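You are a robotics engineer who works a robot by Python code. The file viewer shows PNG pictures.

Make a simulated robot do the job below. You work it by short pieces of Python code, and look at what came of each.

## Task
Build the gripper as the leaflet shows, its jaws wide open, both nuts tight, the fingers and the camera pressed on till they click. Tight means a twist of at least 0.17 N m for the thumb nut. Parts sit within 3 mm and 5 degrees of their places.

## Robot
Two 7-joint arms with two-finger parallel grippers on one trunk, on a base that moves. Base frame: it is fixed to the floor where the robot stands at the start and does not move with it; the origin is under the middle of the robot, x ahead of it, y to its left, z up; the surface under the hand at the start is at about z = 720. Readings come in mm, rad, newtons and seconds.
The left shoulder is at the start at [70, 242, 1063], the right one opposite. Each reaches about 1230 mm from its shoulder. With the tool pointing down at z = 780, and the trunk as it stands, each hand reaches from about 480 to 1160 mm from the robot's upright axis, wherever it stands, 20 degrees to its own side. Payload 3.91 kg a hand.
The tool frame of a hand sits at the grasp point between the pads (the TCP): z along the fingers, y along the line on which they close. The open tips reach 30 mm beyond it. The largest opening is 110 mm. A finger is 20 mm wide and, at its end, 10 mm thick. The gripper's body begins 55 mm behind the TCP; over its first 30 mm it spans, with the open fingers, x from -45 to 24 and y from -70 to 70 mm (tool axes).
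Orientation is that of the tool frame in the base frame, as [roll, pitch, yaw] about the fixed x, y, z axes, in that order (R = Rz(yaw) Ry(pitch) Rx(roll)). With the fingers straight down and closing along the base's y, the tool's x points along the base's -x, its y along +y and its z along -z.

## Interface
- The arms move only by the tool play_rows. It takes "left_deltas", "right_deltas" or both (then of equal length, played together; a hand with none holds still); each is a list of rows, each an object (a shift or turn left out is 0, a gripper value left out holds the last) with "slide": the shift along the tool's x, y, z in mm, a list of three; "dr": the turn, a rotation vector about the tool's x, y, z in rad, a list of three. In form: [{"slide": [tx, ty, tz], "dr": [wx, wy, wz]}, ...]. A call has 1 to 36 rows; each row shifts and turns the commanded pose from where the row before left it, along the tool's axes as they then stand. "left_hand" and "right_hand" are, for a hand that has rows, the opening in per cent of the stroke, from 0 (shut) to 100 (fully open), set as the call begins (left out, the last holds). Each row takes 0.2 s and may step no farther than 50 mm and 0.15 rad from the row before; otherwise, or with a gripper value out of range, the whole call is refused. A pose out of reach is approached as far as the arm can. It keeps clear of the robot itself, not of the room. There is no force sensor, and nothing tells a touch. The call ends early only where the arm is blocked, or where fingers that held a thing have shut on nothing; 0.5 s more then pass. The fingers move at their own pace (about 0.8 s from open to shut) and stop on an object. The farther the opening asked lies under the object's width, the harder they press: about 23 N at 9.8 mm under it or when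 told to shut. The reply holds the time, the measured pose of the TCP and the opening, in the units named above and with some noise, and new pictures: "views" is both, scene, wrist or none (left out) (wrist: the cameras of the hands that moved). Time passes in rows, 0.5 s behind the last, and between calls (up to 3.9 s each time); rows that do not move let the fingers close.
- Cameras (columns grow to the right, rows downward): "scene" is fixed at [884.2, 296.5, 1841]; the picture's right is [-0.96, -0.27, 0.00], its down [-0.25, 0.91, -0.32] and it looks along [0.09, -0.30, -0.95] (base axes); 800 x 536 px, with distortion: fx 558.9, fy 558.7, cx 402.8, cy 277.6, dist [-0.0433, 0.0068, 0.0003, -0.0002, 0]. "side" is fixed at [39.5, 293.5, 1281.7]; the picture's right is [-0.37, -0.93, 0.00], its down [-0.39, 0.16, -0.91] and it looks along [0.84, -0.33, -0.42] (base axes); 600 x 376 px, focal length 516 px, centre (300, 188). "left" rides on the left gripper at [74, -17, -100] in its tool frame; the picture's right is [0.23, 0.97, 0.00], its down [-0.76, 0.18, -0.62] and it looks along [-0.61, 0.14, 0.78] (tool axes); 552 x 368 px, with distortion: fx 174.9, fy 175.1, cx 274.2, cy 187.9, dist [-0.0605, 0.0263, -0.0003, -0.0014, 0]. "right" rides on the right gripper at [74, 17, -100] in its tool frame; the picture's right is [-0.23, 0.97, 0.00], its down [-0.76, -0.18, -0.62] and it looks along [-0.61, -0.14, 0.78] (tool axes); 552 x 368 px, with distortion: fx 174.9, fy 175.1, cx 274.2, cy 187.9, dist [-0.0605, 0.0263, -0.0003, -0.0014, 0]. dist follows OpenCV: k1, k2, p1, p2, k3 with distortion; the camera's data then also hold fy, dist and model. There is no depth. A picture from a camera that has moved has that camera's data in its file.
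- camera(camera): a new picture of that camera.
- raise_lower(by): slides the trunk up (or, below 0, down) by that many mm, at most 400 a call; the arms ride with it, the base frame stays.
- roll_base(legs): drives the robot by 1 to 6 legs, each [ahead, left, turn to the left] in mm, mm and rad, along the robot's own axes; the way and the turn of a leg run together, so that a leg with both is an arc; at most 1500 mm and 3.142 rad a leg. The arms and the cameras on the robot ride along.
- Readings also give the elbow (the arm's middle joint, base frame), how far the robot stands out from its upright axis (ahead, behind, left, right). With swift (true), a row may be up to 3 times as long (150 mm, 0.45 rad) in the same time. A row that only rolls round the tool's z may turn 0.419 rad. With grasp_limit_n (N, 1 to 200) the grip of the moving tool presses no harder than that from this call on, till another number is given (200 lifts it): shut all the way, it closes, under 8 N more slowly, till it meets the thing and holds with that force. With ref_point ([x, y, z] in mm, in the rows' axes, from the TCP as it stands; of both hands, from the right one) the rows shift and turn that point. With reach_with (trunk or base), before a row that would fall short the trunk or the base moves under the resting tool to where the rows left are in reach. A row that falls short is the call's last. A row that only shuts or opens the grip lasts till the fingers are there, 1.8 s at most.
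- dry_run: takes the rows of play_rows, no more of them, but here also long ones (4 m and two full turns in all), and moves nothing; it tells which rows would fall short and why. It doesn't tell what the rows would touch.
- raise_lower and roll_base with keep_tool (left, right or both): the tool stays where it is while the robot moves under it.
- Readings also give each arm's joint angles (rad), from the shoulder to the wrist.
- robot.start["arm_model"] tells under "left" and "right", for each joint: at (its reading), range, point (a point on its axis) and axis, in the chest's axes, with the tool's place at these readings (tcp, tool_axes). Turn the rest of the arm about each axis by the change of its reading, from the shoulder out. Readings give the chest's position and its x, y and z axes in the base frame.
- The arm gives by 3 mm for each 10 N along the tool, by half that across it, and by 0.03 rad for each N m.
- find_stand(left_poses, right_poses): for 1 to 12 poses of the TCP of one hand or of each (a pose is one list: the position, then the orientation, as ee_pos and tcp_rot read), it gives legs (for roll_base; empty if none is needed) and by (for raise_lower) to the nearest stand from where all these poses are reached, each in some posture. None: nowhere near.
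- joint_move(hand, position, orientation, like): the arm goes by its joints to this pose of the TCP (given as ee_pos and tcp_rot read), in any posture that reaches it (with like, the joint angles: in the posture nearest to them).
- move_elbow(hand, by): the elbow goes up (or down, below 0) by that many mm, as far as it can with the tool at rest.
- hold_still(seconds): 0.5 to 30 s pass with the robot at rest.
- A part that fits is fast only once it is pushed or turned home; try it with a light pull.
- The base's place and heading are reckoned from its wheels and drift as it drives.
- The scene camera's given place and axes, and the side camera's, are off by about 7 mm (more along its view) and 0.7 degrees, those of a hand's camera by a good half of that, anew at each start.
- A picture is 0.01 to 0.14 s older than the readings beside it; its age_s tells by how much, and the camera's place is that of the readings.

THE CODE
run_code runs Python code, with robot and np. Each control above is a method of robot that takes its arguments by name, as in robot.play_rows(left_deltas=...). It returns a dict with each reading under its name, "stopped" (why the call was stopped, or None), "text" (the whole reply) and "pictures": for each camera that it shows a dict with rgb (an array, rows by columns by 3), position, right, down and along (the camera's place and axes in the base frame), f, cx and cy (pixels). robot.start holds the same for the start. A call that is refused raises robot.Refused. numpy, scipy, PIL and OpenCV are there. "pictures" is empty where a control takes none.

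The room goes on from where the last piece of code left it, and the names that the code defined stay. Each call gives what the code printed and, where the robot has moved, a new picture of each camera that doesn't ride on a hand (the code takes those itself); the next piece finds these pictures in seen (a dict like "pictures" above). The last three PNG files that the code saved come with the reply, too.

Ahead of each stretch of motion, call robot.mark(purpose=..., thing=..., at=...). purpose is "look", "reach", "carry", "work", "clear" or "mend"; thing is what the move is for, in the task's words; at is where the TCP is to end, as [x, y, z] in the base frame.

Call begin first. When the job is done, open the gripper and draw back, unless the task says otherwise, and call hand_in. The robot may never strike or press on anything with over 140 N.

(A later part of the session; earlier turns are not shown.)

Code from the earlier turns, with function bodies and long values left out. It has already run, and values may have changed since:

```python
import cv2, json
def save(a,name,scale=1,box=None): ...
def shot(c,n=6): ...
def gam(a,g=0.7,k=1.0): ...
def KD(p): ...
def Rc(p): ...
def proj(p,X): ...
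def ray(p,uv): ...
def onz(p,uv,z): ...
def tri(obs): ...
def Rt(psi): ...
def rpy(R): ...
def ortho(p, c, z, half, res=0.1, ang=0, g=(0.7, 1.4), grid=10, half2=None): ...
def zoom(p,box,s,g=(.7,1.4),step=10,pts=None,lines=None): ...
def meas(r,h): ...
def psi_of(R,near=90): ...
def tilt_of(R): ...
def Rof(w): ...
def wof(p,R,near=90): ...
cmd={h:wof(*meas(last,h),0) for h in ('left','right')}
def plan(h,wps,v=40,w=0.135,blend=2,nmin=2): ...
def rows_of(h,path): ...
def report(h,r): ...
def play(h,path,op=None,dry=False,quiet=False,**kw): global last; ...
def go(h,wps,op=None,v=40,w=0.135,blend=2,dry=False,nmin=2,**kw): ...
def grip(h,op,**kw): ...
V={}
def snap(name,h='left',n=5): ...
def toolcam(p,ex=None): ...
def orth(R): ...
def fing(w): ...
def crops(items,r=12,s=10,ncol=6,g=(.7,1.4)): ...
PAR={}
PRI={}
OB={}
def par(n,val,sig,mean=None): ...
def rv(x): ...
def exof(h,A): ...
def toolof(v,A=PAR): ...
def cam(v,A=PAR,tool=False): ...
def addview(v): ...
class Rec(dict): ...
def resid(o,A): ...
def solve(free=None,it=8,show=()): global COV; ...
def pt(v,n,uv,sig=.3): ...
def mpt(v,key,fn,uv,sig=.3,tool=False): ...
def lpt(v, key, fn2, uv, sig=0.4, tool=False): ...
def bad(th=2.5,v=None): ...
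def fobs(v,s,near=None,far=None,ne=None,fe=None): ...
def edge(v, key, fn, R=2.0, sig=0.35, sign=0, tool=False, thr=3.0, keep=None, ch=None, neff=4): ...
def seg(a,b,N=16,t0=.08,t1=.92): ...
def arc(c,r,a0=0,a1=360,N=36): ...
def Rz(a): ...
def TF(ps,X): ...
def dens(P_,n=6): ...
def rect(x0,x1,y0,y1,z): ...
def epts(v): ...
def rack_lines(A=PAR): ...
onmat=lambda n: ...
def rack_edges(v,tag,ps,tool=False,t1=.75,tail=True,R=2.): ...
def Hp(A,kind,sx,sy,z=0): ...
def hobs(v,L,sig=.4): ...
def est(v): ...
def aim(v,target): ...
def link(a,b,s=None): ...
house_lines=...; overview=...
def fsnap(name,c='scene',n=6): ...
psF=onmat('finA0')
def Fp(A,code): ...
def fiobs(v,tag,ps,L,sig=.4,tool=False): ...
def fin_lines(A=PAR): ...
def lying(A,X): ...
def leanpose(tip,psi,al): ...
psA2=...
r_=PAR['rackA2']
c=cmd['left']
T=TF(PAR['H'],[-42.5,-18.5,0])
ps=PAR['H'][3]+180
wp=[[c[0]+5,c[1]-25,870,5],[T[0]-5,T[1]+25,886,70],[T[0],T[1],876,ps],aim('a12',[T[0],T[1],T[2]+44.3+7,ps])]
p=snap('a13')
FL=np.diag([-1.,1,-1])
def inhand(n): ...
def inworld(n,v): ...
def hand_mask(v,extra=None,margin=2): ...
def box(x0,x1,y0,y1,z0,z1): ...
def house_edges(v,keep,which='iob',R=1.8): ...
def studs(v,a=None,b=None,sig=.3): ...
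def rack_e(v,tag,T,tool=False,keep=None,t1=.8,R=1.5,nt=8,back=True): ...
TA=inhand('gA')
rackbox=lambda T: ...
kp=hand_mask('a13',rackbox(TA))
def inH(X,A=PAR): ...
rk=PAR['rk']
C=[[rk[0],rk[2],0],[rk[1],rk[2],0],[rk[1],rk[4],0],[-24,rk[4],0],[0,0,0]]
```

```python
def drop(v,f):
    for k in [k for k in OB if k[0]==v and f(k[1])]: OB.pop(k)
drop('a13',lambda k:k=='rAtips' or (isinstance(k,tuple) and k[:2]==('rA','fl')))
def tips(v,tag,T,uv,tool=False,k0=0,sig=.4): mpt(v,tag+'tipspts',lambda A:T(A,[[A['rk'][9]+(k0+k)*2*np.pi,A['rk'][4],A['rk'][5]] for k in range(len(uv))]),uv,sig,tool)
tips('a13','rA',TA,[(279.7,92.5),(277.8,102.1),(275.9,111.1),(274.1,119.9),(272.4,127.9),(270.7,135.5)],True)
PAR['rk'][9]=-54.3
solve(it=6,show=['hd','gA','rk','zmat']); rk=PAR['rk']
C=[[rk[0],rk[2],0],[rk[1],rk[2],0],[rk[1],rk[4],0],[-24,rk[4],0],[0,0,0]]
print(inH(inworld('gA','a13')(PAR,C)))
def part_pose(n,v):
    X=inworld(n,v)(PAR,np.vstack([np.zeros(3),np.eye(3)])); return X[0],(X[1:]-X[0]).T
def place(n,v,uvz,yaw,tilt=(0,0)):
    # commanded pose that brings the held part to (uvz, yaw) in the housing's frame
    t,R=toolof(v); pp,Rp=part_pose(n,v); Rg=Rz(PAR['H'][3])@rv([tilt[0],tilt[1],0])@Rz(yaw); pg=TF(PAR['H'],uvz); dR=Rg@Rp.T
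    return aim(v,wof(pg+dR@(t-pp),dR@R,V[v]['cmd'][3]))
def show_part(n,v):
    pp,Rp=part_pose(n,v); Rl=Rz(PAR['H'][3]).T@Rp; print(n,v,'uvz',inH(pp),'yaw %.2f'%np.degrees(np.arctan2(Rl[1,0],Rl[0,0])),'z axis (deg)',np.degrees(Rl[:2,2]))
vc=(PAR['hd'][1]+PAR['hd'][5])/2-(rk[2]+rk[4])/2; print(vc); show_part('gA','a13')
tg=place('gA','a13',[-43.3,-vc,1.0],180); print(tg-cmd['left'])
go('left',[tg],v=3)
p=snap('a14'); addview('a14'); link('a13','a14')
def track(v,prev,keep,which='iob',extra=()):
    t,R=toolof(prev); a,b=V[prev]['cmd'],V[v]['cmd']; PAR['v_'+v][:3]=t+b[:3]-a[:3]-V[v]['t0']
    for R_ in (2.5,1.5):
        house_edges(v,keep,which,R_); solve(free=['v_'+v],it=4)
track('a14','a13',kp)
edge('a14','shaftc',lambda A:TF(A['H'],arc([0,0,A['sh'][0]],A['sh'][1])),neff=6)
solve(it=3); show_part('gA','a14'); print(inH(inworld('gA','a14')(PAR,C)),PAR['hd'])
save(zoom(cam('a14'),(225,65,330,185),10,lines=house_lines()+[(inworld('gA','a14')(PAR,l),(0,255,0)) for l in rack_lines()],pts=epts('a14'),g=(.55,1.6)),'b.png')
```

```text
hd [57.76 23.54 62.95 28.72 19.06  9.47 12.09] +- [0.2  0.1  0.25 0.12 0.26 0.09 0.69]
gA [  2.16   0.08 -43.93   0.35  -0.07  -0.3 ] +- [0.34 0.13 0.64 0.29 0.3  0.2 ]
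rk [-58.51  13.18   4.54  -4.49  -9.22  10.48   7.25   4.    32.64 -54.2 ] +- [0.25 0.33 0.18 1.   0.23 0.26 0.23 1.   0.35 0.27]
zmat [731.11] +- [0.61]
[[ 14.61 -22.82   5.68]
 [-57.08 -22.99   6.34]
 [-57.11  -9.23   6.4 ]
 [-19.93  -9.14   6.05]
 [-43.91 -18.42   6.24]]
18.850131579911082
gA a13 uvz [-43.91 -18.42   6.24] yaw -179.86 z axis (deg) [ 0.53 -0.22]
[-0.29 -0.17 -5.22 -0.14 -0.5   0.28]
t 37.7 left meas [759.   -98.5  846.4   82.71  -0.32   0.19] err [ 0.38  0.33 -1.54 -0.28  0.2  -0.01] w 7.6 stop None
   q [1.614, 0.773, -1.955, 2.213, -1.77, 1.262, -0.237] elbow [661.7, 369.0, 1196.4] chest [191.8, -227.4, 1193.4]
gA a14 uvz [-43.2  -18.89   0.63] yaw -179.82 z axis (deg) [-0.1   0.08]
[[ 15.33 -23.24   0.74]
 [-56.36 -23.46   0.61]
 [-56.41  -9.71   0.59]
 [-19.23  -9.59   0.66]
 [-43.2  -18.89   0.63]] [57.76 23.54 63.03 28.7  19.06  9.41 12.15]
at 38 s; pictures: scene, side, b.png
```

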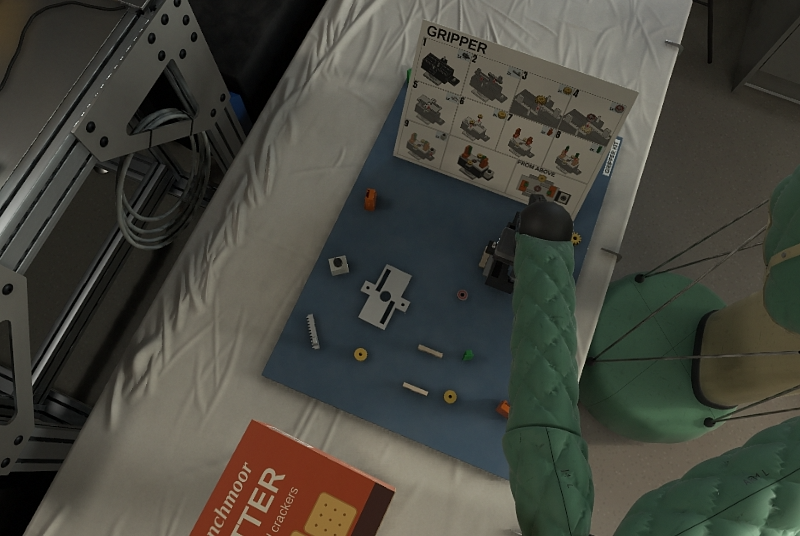

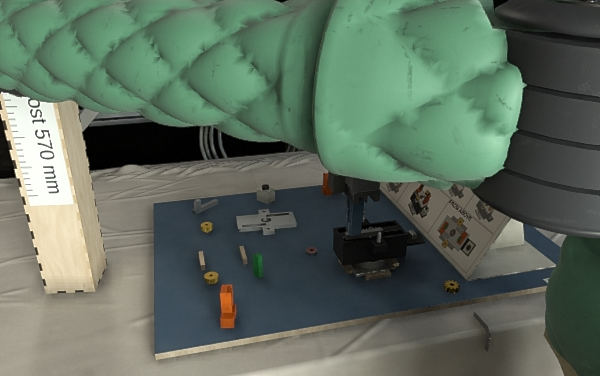

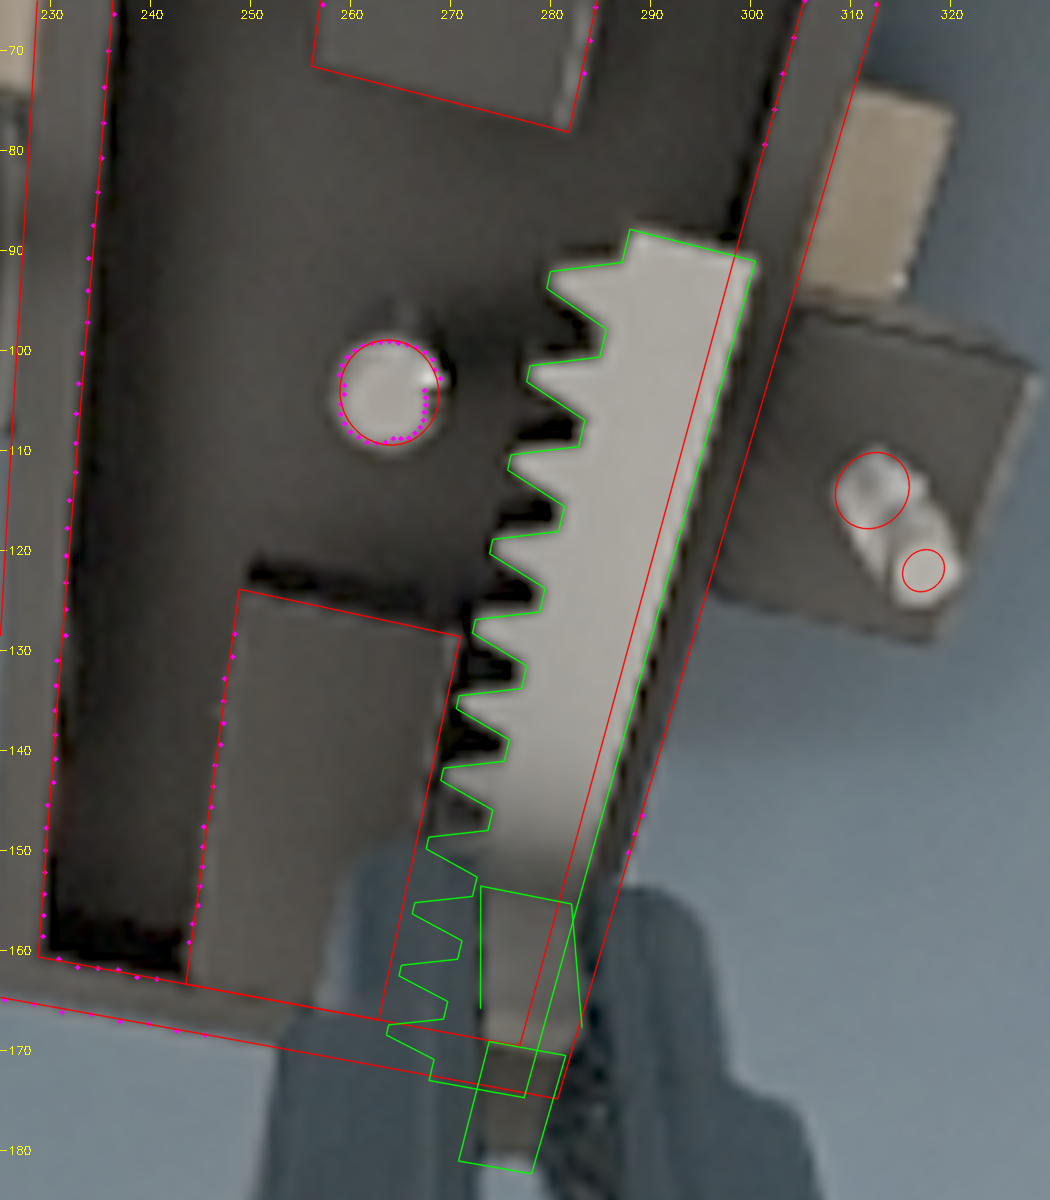

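```python
drop('a14',lambda k:k=='shaftc')
def step(v,prev,keep,which='iob',h='left'):
    snap(v,h); addview(v); track(v,prev,keep,which)
    print('seen move',(toolof(v)[0]-toolof(prev)[0])@Rz(PAR['H'][3]),'asked',(V[v]['cmd'][:3]-V[prev]['cmd'][:3])@Rz(PAR['H'][3]))
go('left',[place('gA','a14',[-43.3,-18.85,-4.0],180.05)],v=2)
step('a15','a14',kp); show_part('gA','a15')
save(zoom(cam('a15'),(225,65,330,185),10,lines=house_lines()+[(inworld('gA','a15')(PAR,l),(0,255,0)) for l in rack_lines()],g=(.55,1.6)),'b.png')
```

```text
t 39.0 left meas [758.5  -98.5  841.4   82.71  -0.32   0.19] err [-0.09  0.3  -1.91 -0.16  0.11  0.09] w 7.6 stop None
   q [1.606, 0.771, -1.958, 2.208, -1.778, 1.258, -0.237] elbow [659.7, 372.3, 1200.0] chest [191.8, -227.4, 1193.4]
seen move [-0.09  0.3  -5.07] asked [-0.03 -0.03 -4.63]
gA a15 uvz [-43.28 -18.59  -4.44] yaw -179.87 z axis (deg) [-0.11  0.08]
at 39 s; pictures: scene, side, b.png
```

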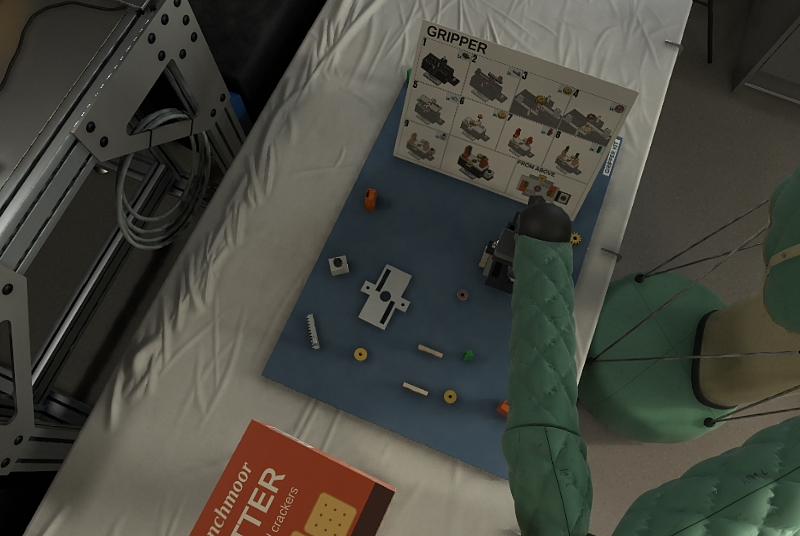

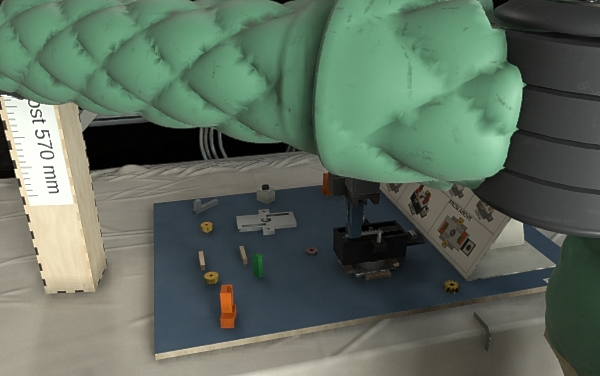

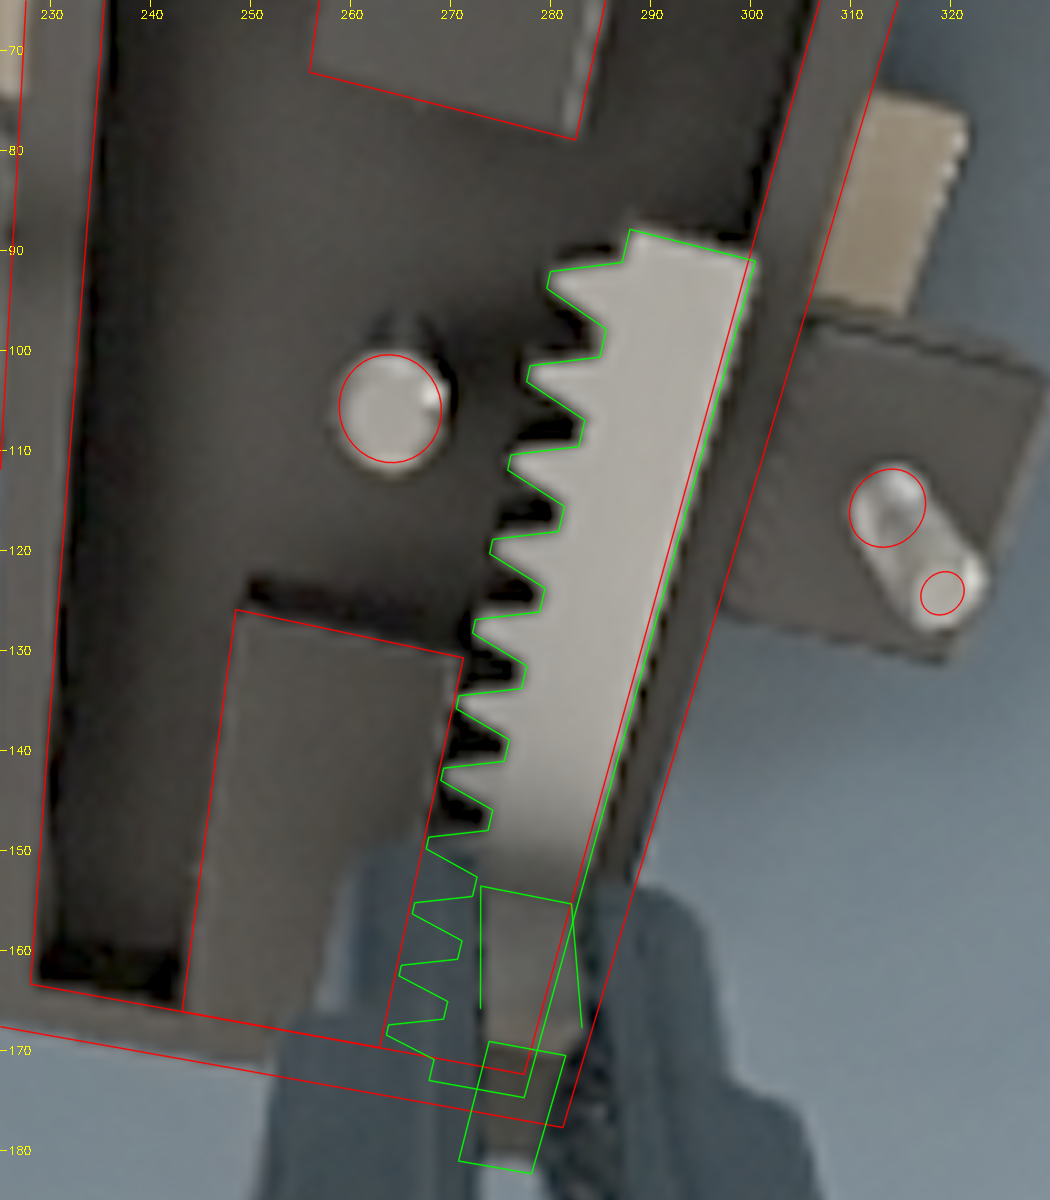

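```python
go('left',[place('gA','a15',[-44.2,-18.75,-11.6],180.1)],v=3)
step('a16','a15',kp); show_part('gA','a16')
robot.mark(purpose="clear",thing="first rack",at=(cmd['left'][:3]+[0,0,50]).tolist())
grip('left',18)
step('a17','a16',hand_mask('a16',rackbox(TA),8))
save(np.hstack([zoom(cam(v),(235,65,330,185),9,lines=house_lines()+[(inworld('gA',v)(PAR,l),(0,255,0)) for l in rack_lines()],g=(.55,1.6)) for v in ('a16','a17')]),'a.png')
par('rackB0',[1092,118,120],20); psB=onmat('rackB0')
save(np.hstack([zoom(cam('S'),(292,305,332,355),14),zoom(cam('D'),(185,180,225,230),14),zoom(cam('a13'),(48,192,103,242),14)]),'b.png')
```

```text
t 40.5 left meas [757.2  -97.4  835.7   82.77  -0.19  -0.13] err [-1.27  0.54 -0.45 -0.07  0.14 -0.13] w 7.6 stop None
   q [1.597, 0.771, -1.963, 2.208, -1.798, 1.255, -0.232] elbow [658.7, 370.5, 1191.1] chest [191.8, -227.5, 1193.4]
seen move [-0.77 -0.89 -6.89] asked [-0.84 -0.23 -7.16]
gA a16 uvz [-44.23 -19.21 -11.32] yaw -179.85 z axis (deg) [ 0.14 -0.27]
t 41.0 left meas [756.9  -97.3  835.5   82.77  -0.07  -0.08] err [-1.57  0.64 -0.65 -0.07  0.26 -0.09] w 17.7 stop None
   q [1.597, 0.771, -1.963, 2.208, -1.798, 1.255, -0.23] elbow [658.7, 370.5, 1191.1] chest [191.7, -227.4, 1193.5]
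seen move [ 0.13 -0.31 -0.21] asked [0. 0. 0.]
at 41 s; pictures: scene, side, a.png, b.png
```

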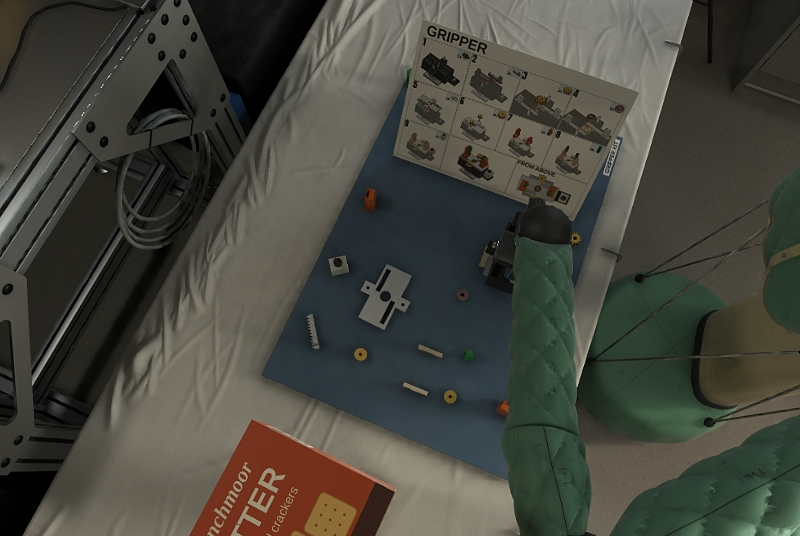

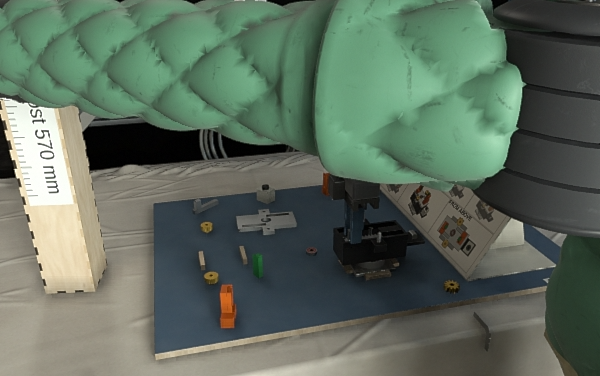

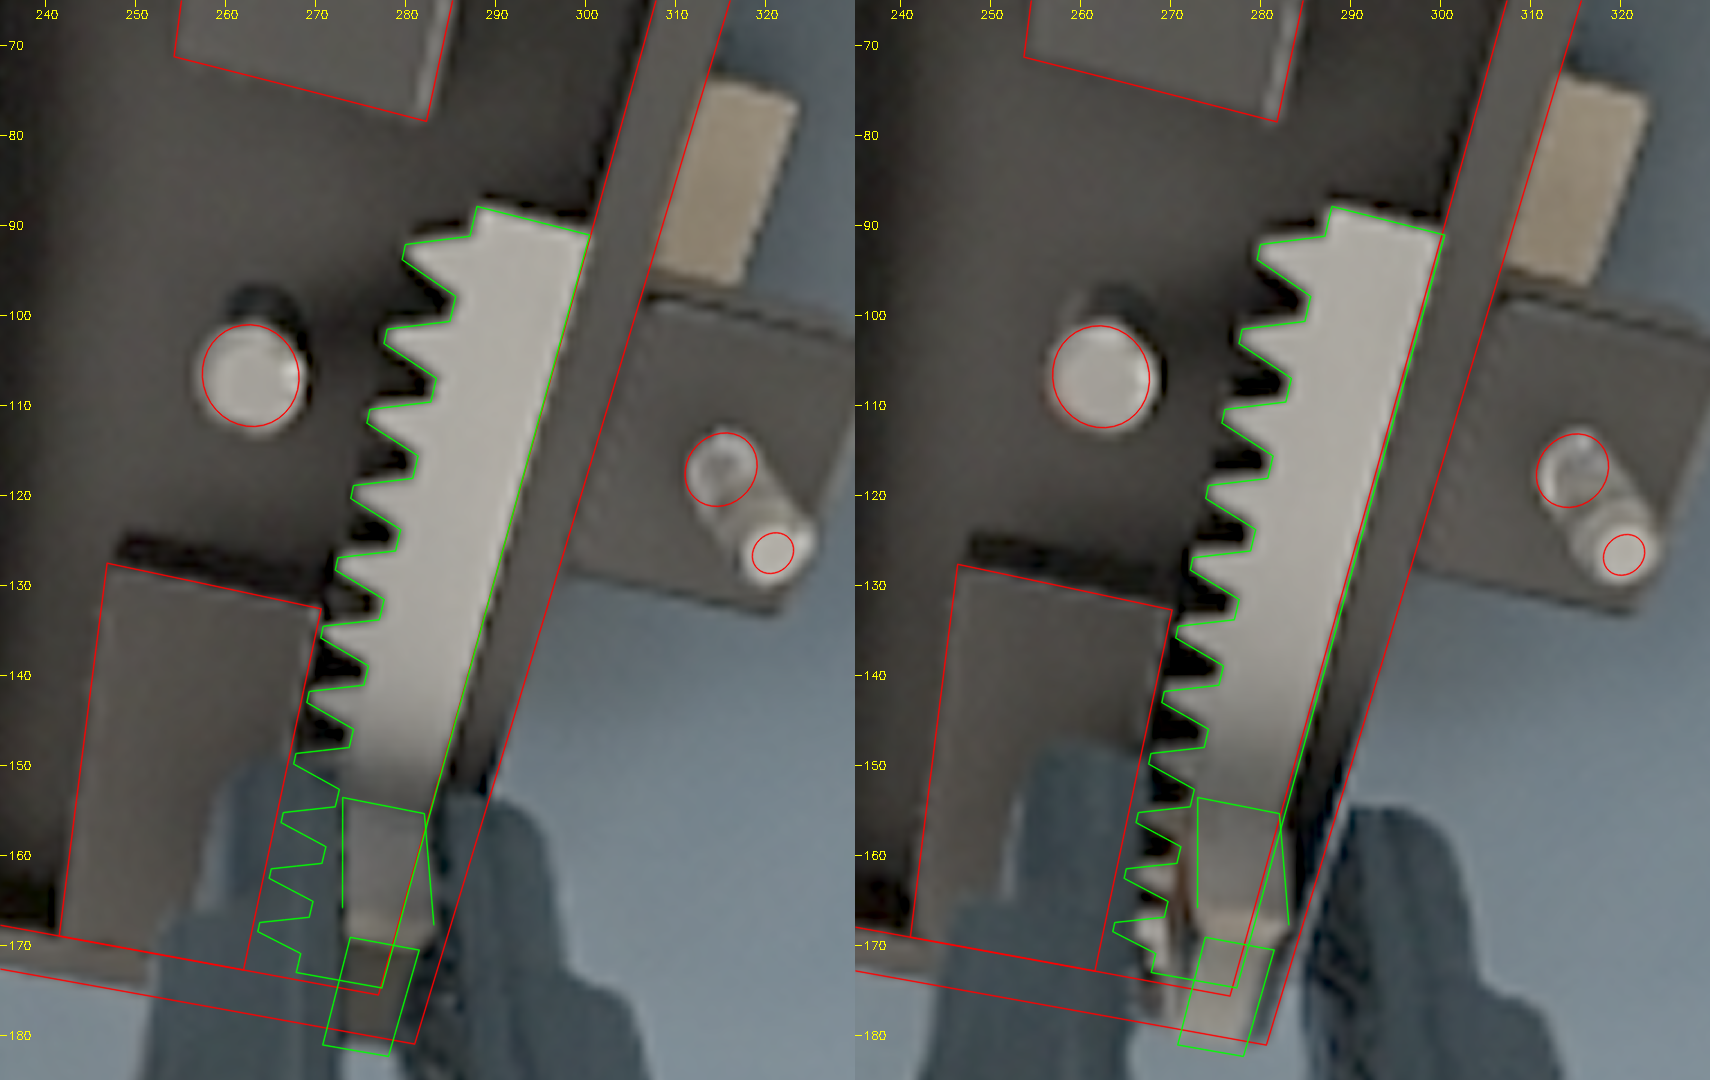

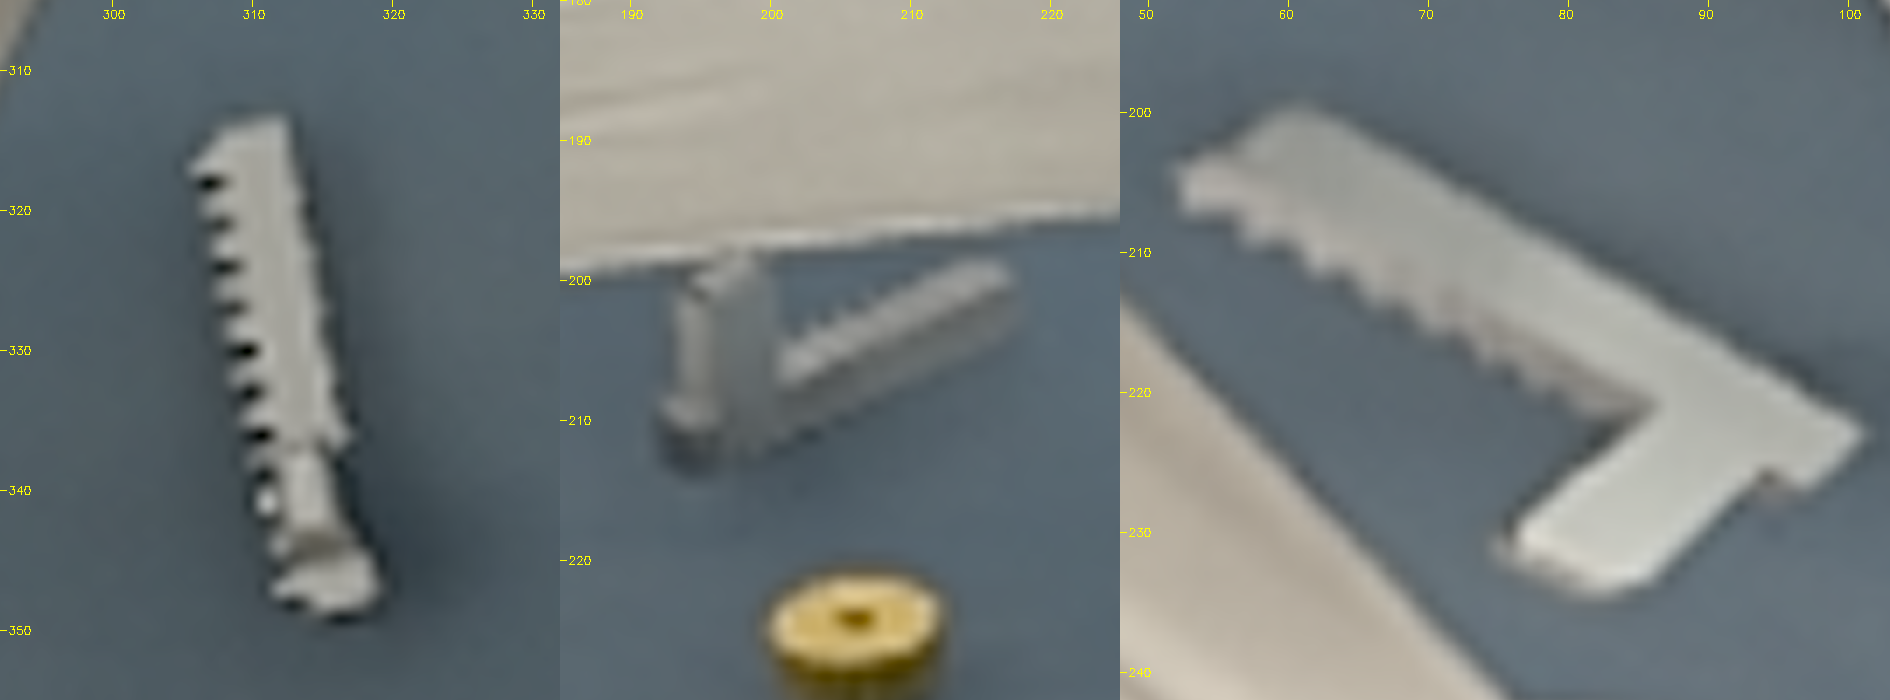

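```python
mpt('S','postB',lambda A:TF(psB(A),[0,0,A['rk'][8]]),(313.7,339.9)); mpt('S','tailB',lambda A:TF(psB(A),[A['rk'][0],A['rk'][2],A['rk'][5]]),(311.8,313.2),.5)
mpt('D','postB',lambda A:TF(psB(A),[0,0,A['rk'][8]]),(196.4,199.5)); 
mpt('a13','rB',lambda A:TF(psB(A),[[A['rk'][0],A['rk'][2],0],[A['rk'][1],A['rk'][2],0]]),[(61.3,199),(101.6,222.8)],.6)
solve(free=['rackB0'],it=12,show=['rackB0']); r_=PAR['rackB0']; zm=PAR['zmat'][0]; c=cmd['left']
wp=[[c[0],c[1],885,c[3]],[r_[0]-25,r_[1]-15,865,r_[2]],[r_[0],r_[1],zm+78,r_[2]]]
if 'every' in go('left',wp,v=[22,40,22],dry=True):
    robot.mark(purpose="reach",thing="second rack",at=[r_[0],r_[1],zm+44])
    go('left',wp,op=28,v=[22,40,22]); snap('b1'); addview('b1')
    overview('b1'); save(zoom(cam('b1'),(235,60,355,200),8,lines=[TF(psB(PAR),l) for l in rack_lines()]),'b.png')
```

```text
rackB0 [1100.68  120.69  119.1 ] +- [0.48 0.37 0.93]
17 every row is in reach
t 45.1 left meas [1100.8   121.6   809.    118.69   -0.08   -0.08] err [ 0.12  0.91 -0.08 -0.41 -0.08 -0.08] w 28.2 stop None
   q [1.538, 0.728, -1.883, 1.325, -1.518, 1.227, -0.483] elbow [676.7, 352.2, 1169.5] chest [194.0, -227.1, 1194.5]
at 45 s; pictures: scene, side, a.png, b.png
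```

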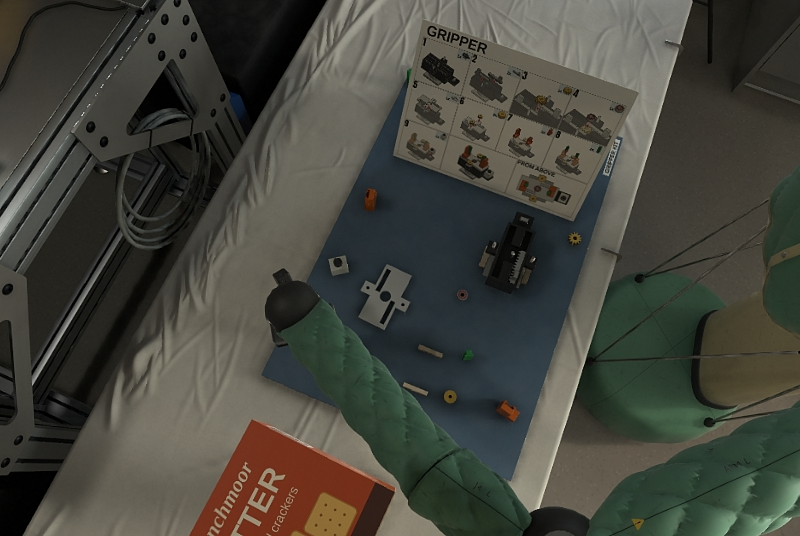

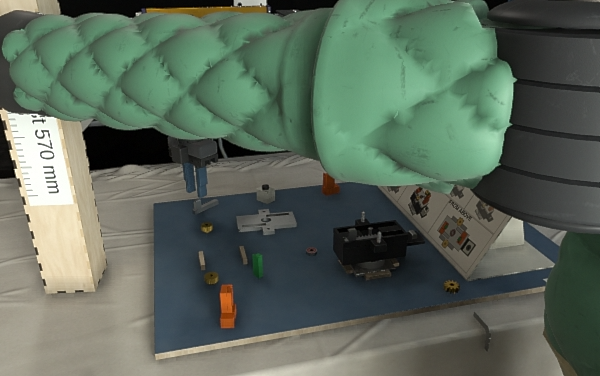

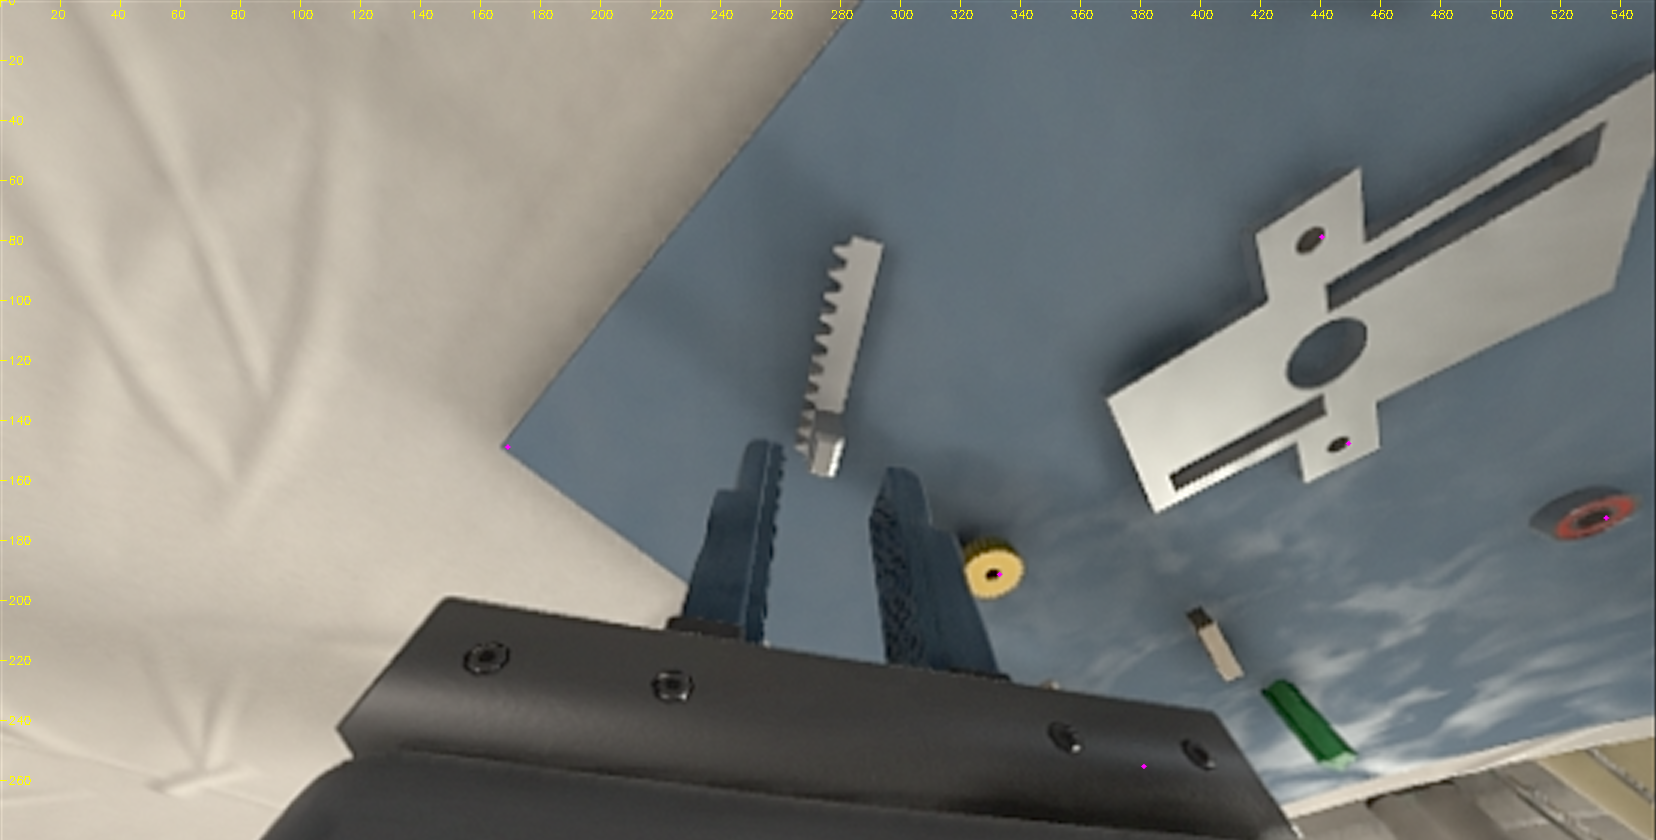

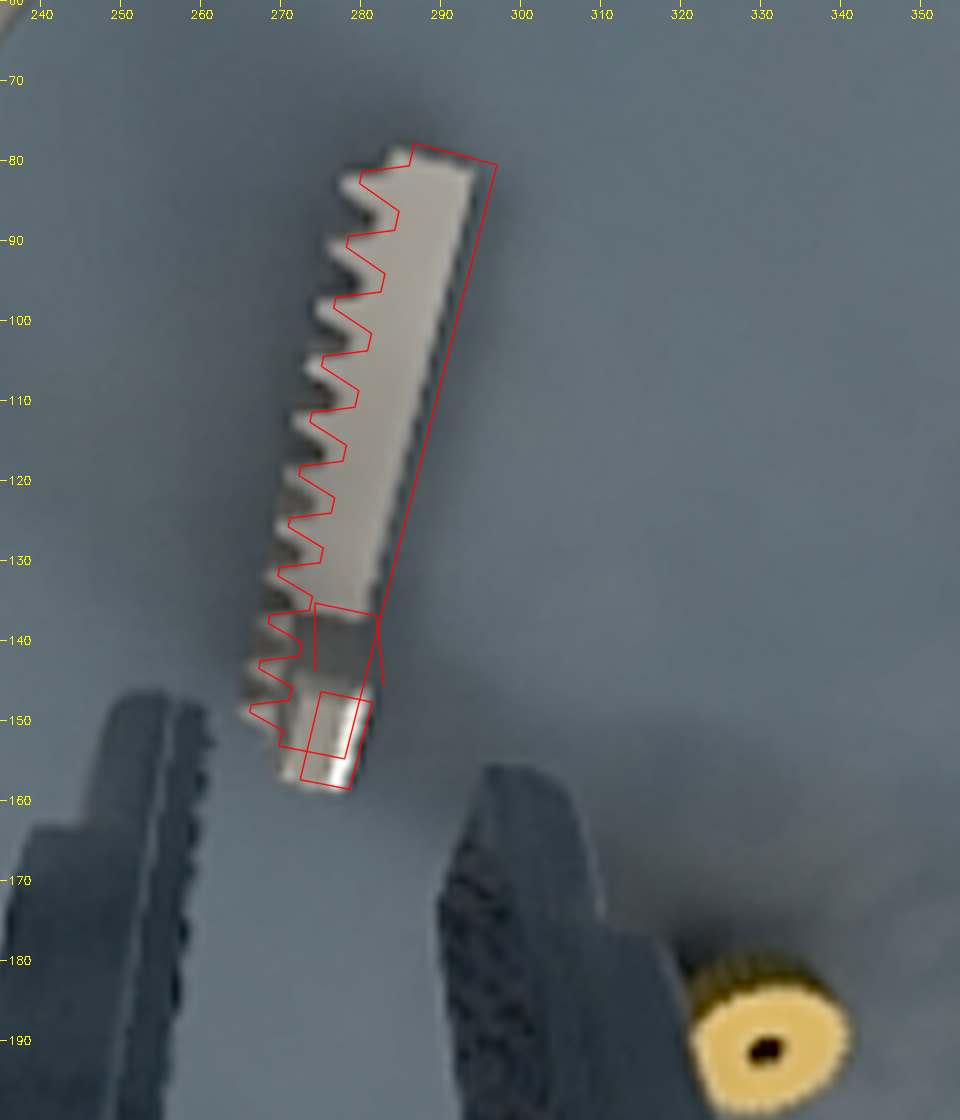

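```python
_add=addview
def addview(v):
    _add(v)
    if 'h' in V[v]: PRI['v_'+v][1][:]=[.9,.9,.9,.08,.08,.08]
for v in V:
    if 'h' in V[v] and not v.endswith('t0') and 'v_'+v in PRI: PRI['v_'+v][1][:]=[.9,.9,.9,.08,.08,.08]
pt('b1','mc2',(167,148.6)); pt('b1','nutA',(330.7,191.3)); pt('b1','ch2',(436.9,80)); pt('b1','ch1',(446.2,148.2)); pt('b1','bearing',(531.8,172.7),.6)
TB0=lambda A,X:TF(psB(A),X)
mpt('b1','postB',lambda A:TB0(A,[[0,0,A['rk'][8]],[A['rk'][0],A['rk'][2],A['rk'][5]],[-A['rk'][6],0,A['rk'][5]]]),[(275.2,153),(294.4,81),(276.5,136.8)],.4)
solve(it=5); rack_edges('b1','rB',psB); tips('b1','rB',TB0,[(277.5,83),(276,90.8),(274.4,98.6),(273,105.8),(271.6,112.5),(270.3,119.2),(269.2,125.8)])
solve(it=5,show=['rackB0','zmat','exleft','v_b1','v_a13','H','rk','v_S']); bad(1.8)
print(est('b1')); r_=PAR['rackB0']; zm=PAR['zmat'][0]
go('left',[aim('b1',[r_[0],r_[1],zm+44.3,r_[2]])],v=13)
snap('b2'); addview('b2'); link('b1','b2')
grip('left',0); snap('b3'); addview('b3'); link('b2','b3')
save(np.hstack([zoom(cam(v),(245,70,315,190),8,lines=[TB0(PAR,l) for l in rack_lines()] if v=='b2' else None) for v in ('b2','b3','a11')]),'a.png')
c=cmd['left']; T=TF(PAR['H'],[42.5,18.7,0]); ps=PAR['H'][3]+360
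wp=[[c[0]-5,c[1]-5,830,c[3]+3],[T[0]+50,T[1]+30,890,ps-12],[T[0],T[1],882,ps],[T[0],T[1],T[2]+44.3+6,ps]]
go('left',wp,v=[22,30,20,10],dry=True)
```

```text
rackB0 [1100.75  121.31  119.55] +- [0.59 0.59 0.31]
zmat [730.78] +- [0.57]
exleft [-0.21 -1.64 -1.83 -0.13 -0.04  0.28] +- [0.25 0.17 0.43 0.05 0.08 0.08]
v_b1 [-0.75 -1.22  0.49 -0.01  0.01  0.02] +- [0.61 0.56 0.44 0.08 0.07 0.07]
v_a13 [ 0.08  0.16  0.13  0.01 -0.05 -0.03] +- [0.33 0.35 0.36 0.07 0.07 0.05]
H [ 772.1  -141.24  802.64  -96.97] +- [0.36 0.37 0.59 0.09]
rk [-58.64  13.19   4.49  -4.49  -9.23  10.5    7.25   4.    32.65 -54.32] +- [0.21 0.32 0.16 1.   0.19 0.26 0.22 1.   0.32 0.21]
v_S [ -1.55  -4.22 -10.58   0.14   0.48  -0.09] +- [4.82 4.37 1.89 0.23 0.24 0.1 ]
('right0', ('H', 'i', -1, -1, 0)) [ 0.25 -1.15]
('c', 'link', 'a1', 'a2') [ 2.3  -0.48  2.33]
('a17', ('Hoy', -1, 1)) mean 0.38 sd 0.68
[1100.11  120.41  809.96  118.7    -0.13   -0.17]
t 46.5 left meas [1100.3   121.3   774.6   119.5     0.37    0.17] err [-1.02 -0.28  0.39 -0.46  0.24  0.  ] w 28.2 stop None
   q [1.497, 0.709, -1.888, 1.29, -1.532, 1.199, -0.473] elbow [677.3, 341.3, 1153.9] chest [194.1, -227.1, 1194.5]
t 47.2 left meas [1100.2   121.7   774.9   119.5     0.3     0.28] err [-1.12  0.12  0.69 -0.46  0.18  0.11] w 7.9 stop None
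   q [1.497, 0.71, -1.888, 1.29, -1.532, 1.201, -0.475] elbow [677.6, 346.1, 1154.2] chest [194.1, -227.1, 1194.4]
27 every row is in reach
at 47 s; pictures: scene, side, a.png
```

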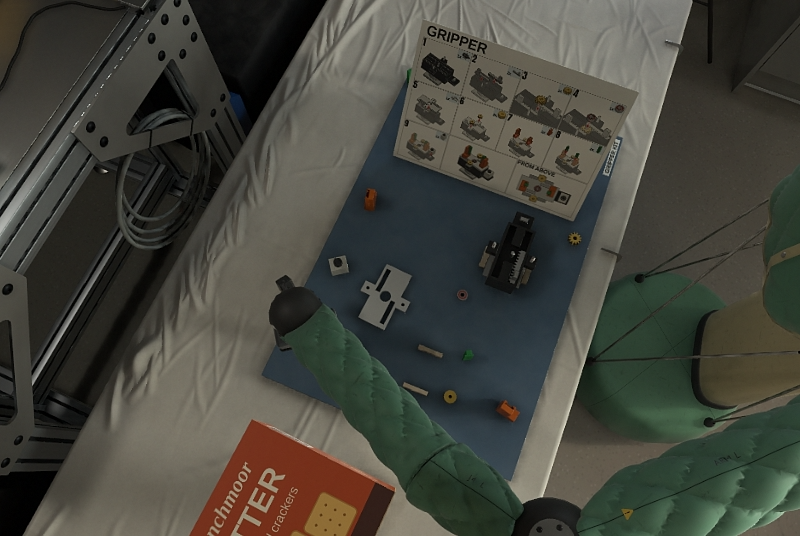

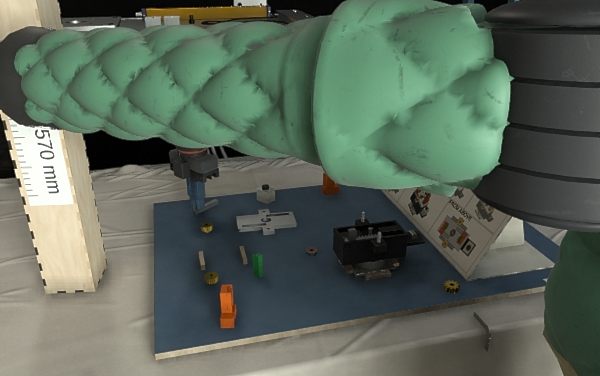

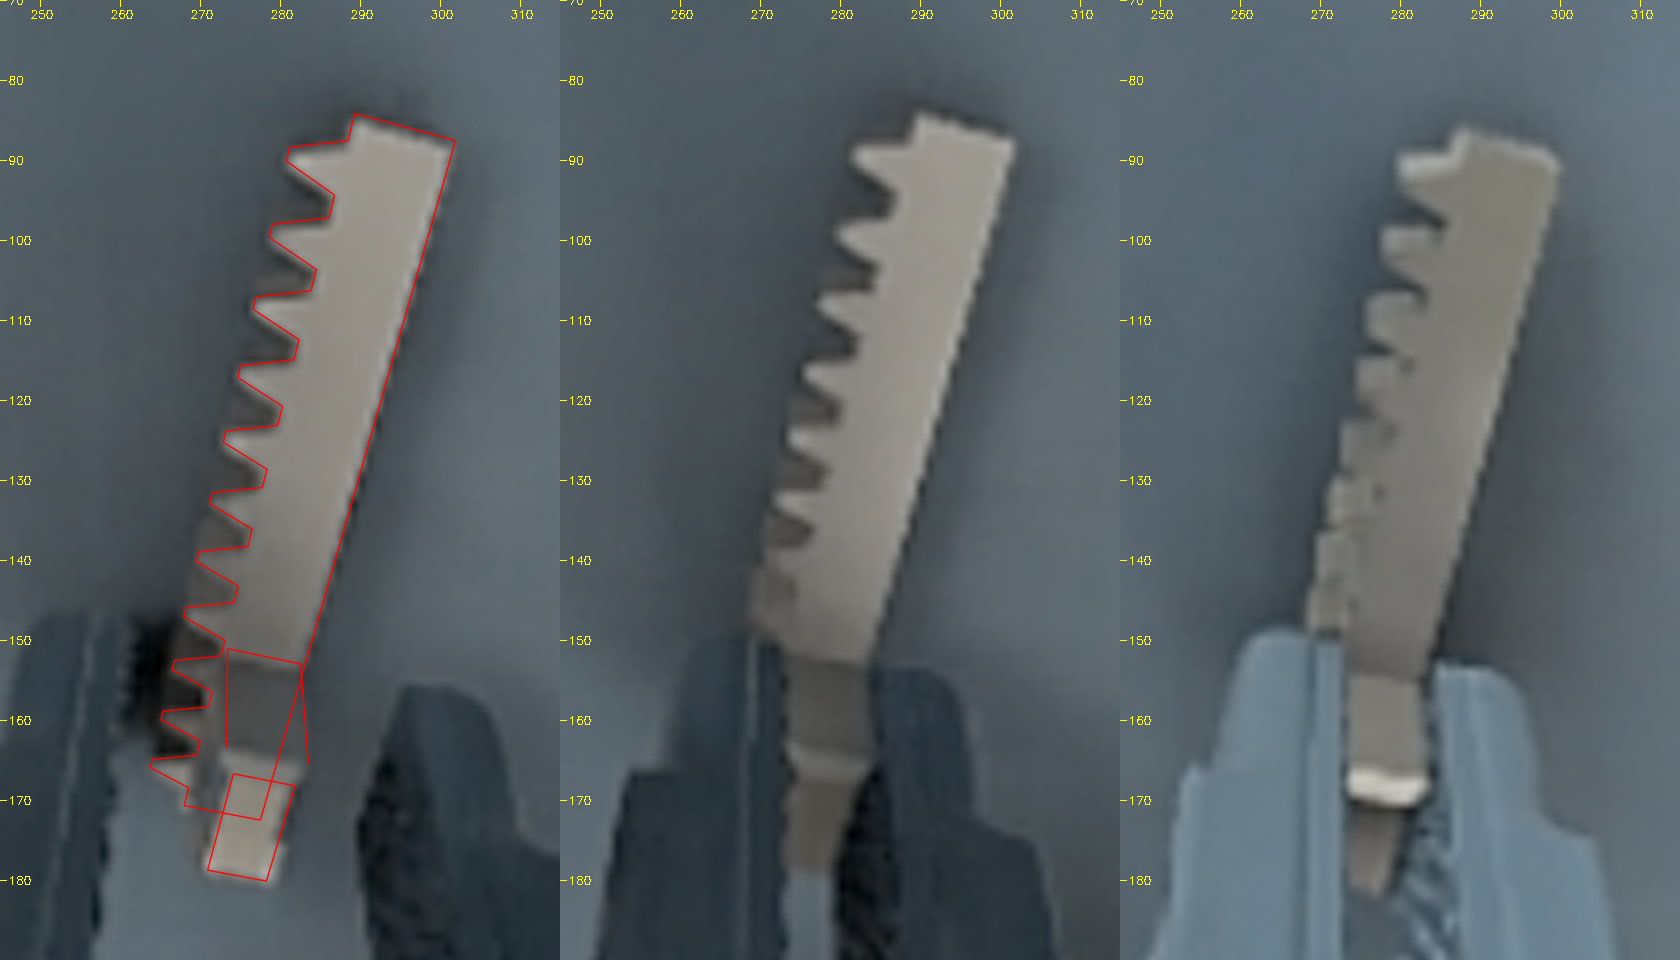

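```python
robot.mark(purpose="carry",thing="second rack",at=TF(PAR['H'],[44,18.7,33]).tolist())
wp[-1]=aim('a13',wp[-1])
go('left',wp,v=[22,30,20,10])
snap('b4'); addview('b4')
par('gB',[.5,0,-44.3,0,0,0],np.array([3,.15,2,1,.3,.4])); TB=inhand('gB')
OB[('c','gBmat')]={'raw':lambda A:(inworld('gB','b3')(A,[[-58,0,0],[13,0,0]])[:,2]-A['zmat'][0])/.2}
overview('b4'); save(zoom(cam('b4'),(170,10,350,190),7,lines=house_lines()+[(inworld('gB','b4')(PAR,l),(0,255,0)) for l in rack_lines()],g=(.55,1.6)),'b.png')
```

```text
t 53.7 left meas [ 785.9  -184.9   852.6   262.96    0.06    0.03] err [ 0.23  1.62 -0.6  -0.42  0.29 -0.09] w 7.9 stop None
   q [1.588, 0.592, -1.908, 2.101, -1.738, 1.281, 2.976] elbow [714.9, 293.1, 1197.8] chest [191.8, -229.2, 1200.6]
at 54 s; pictures: scene, side, a.png, b.png
```

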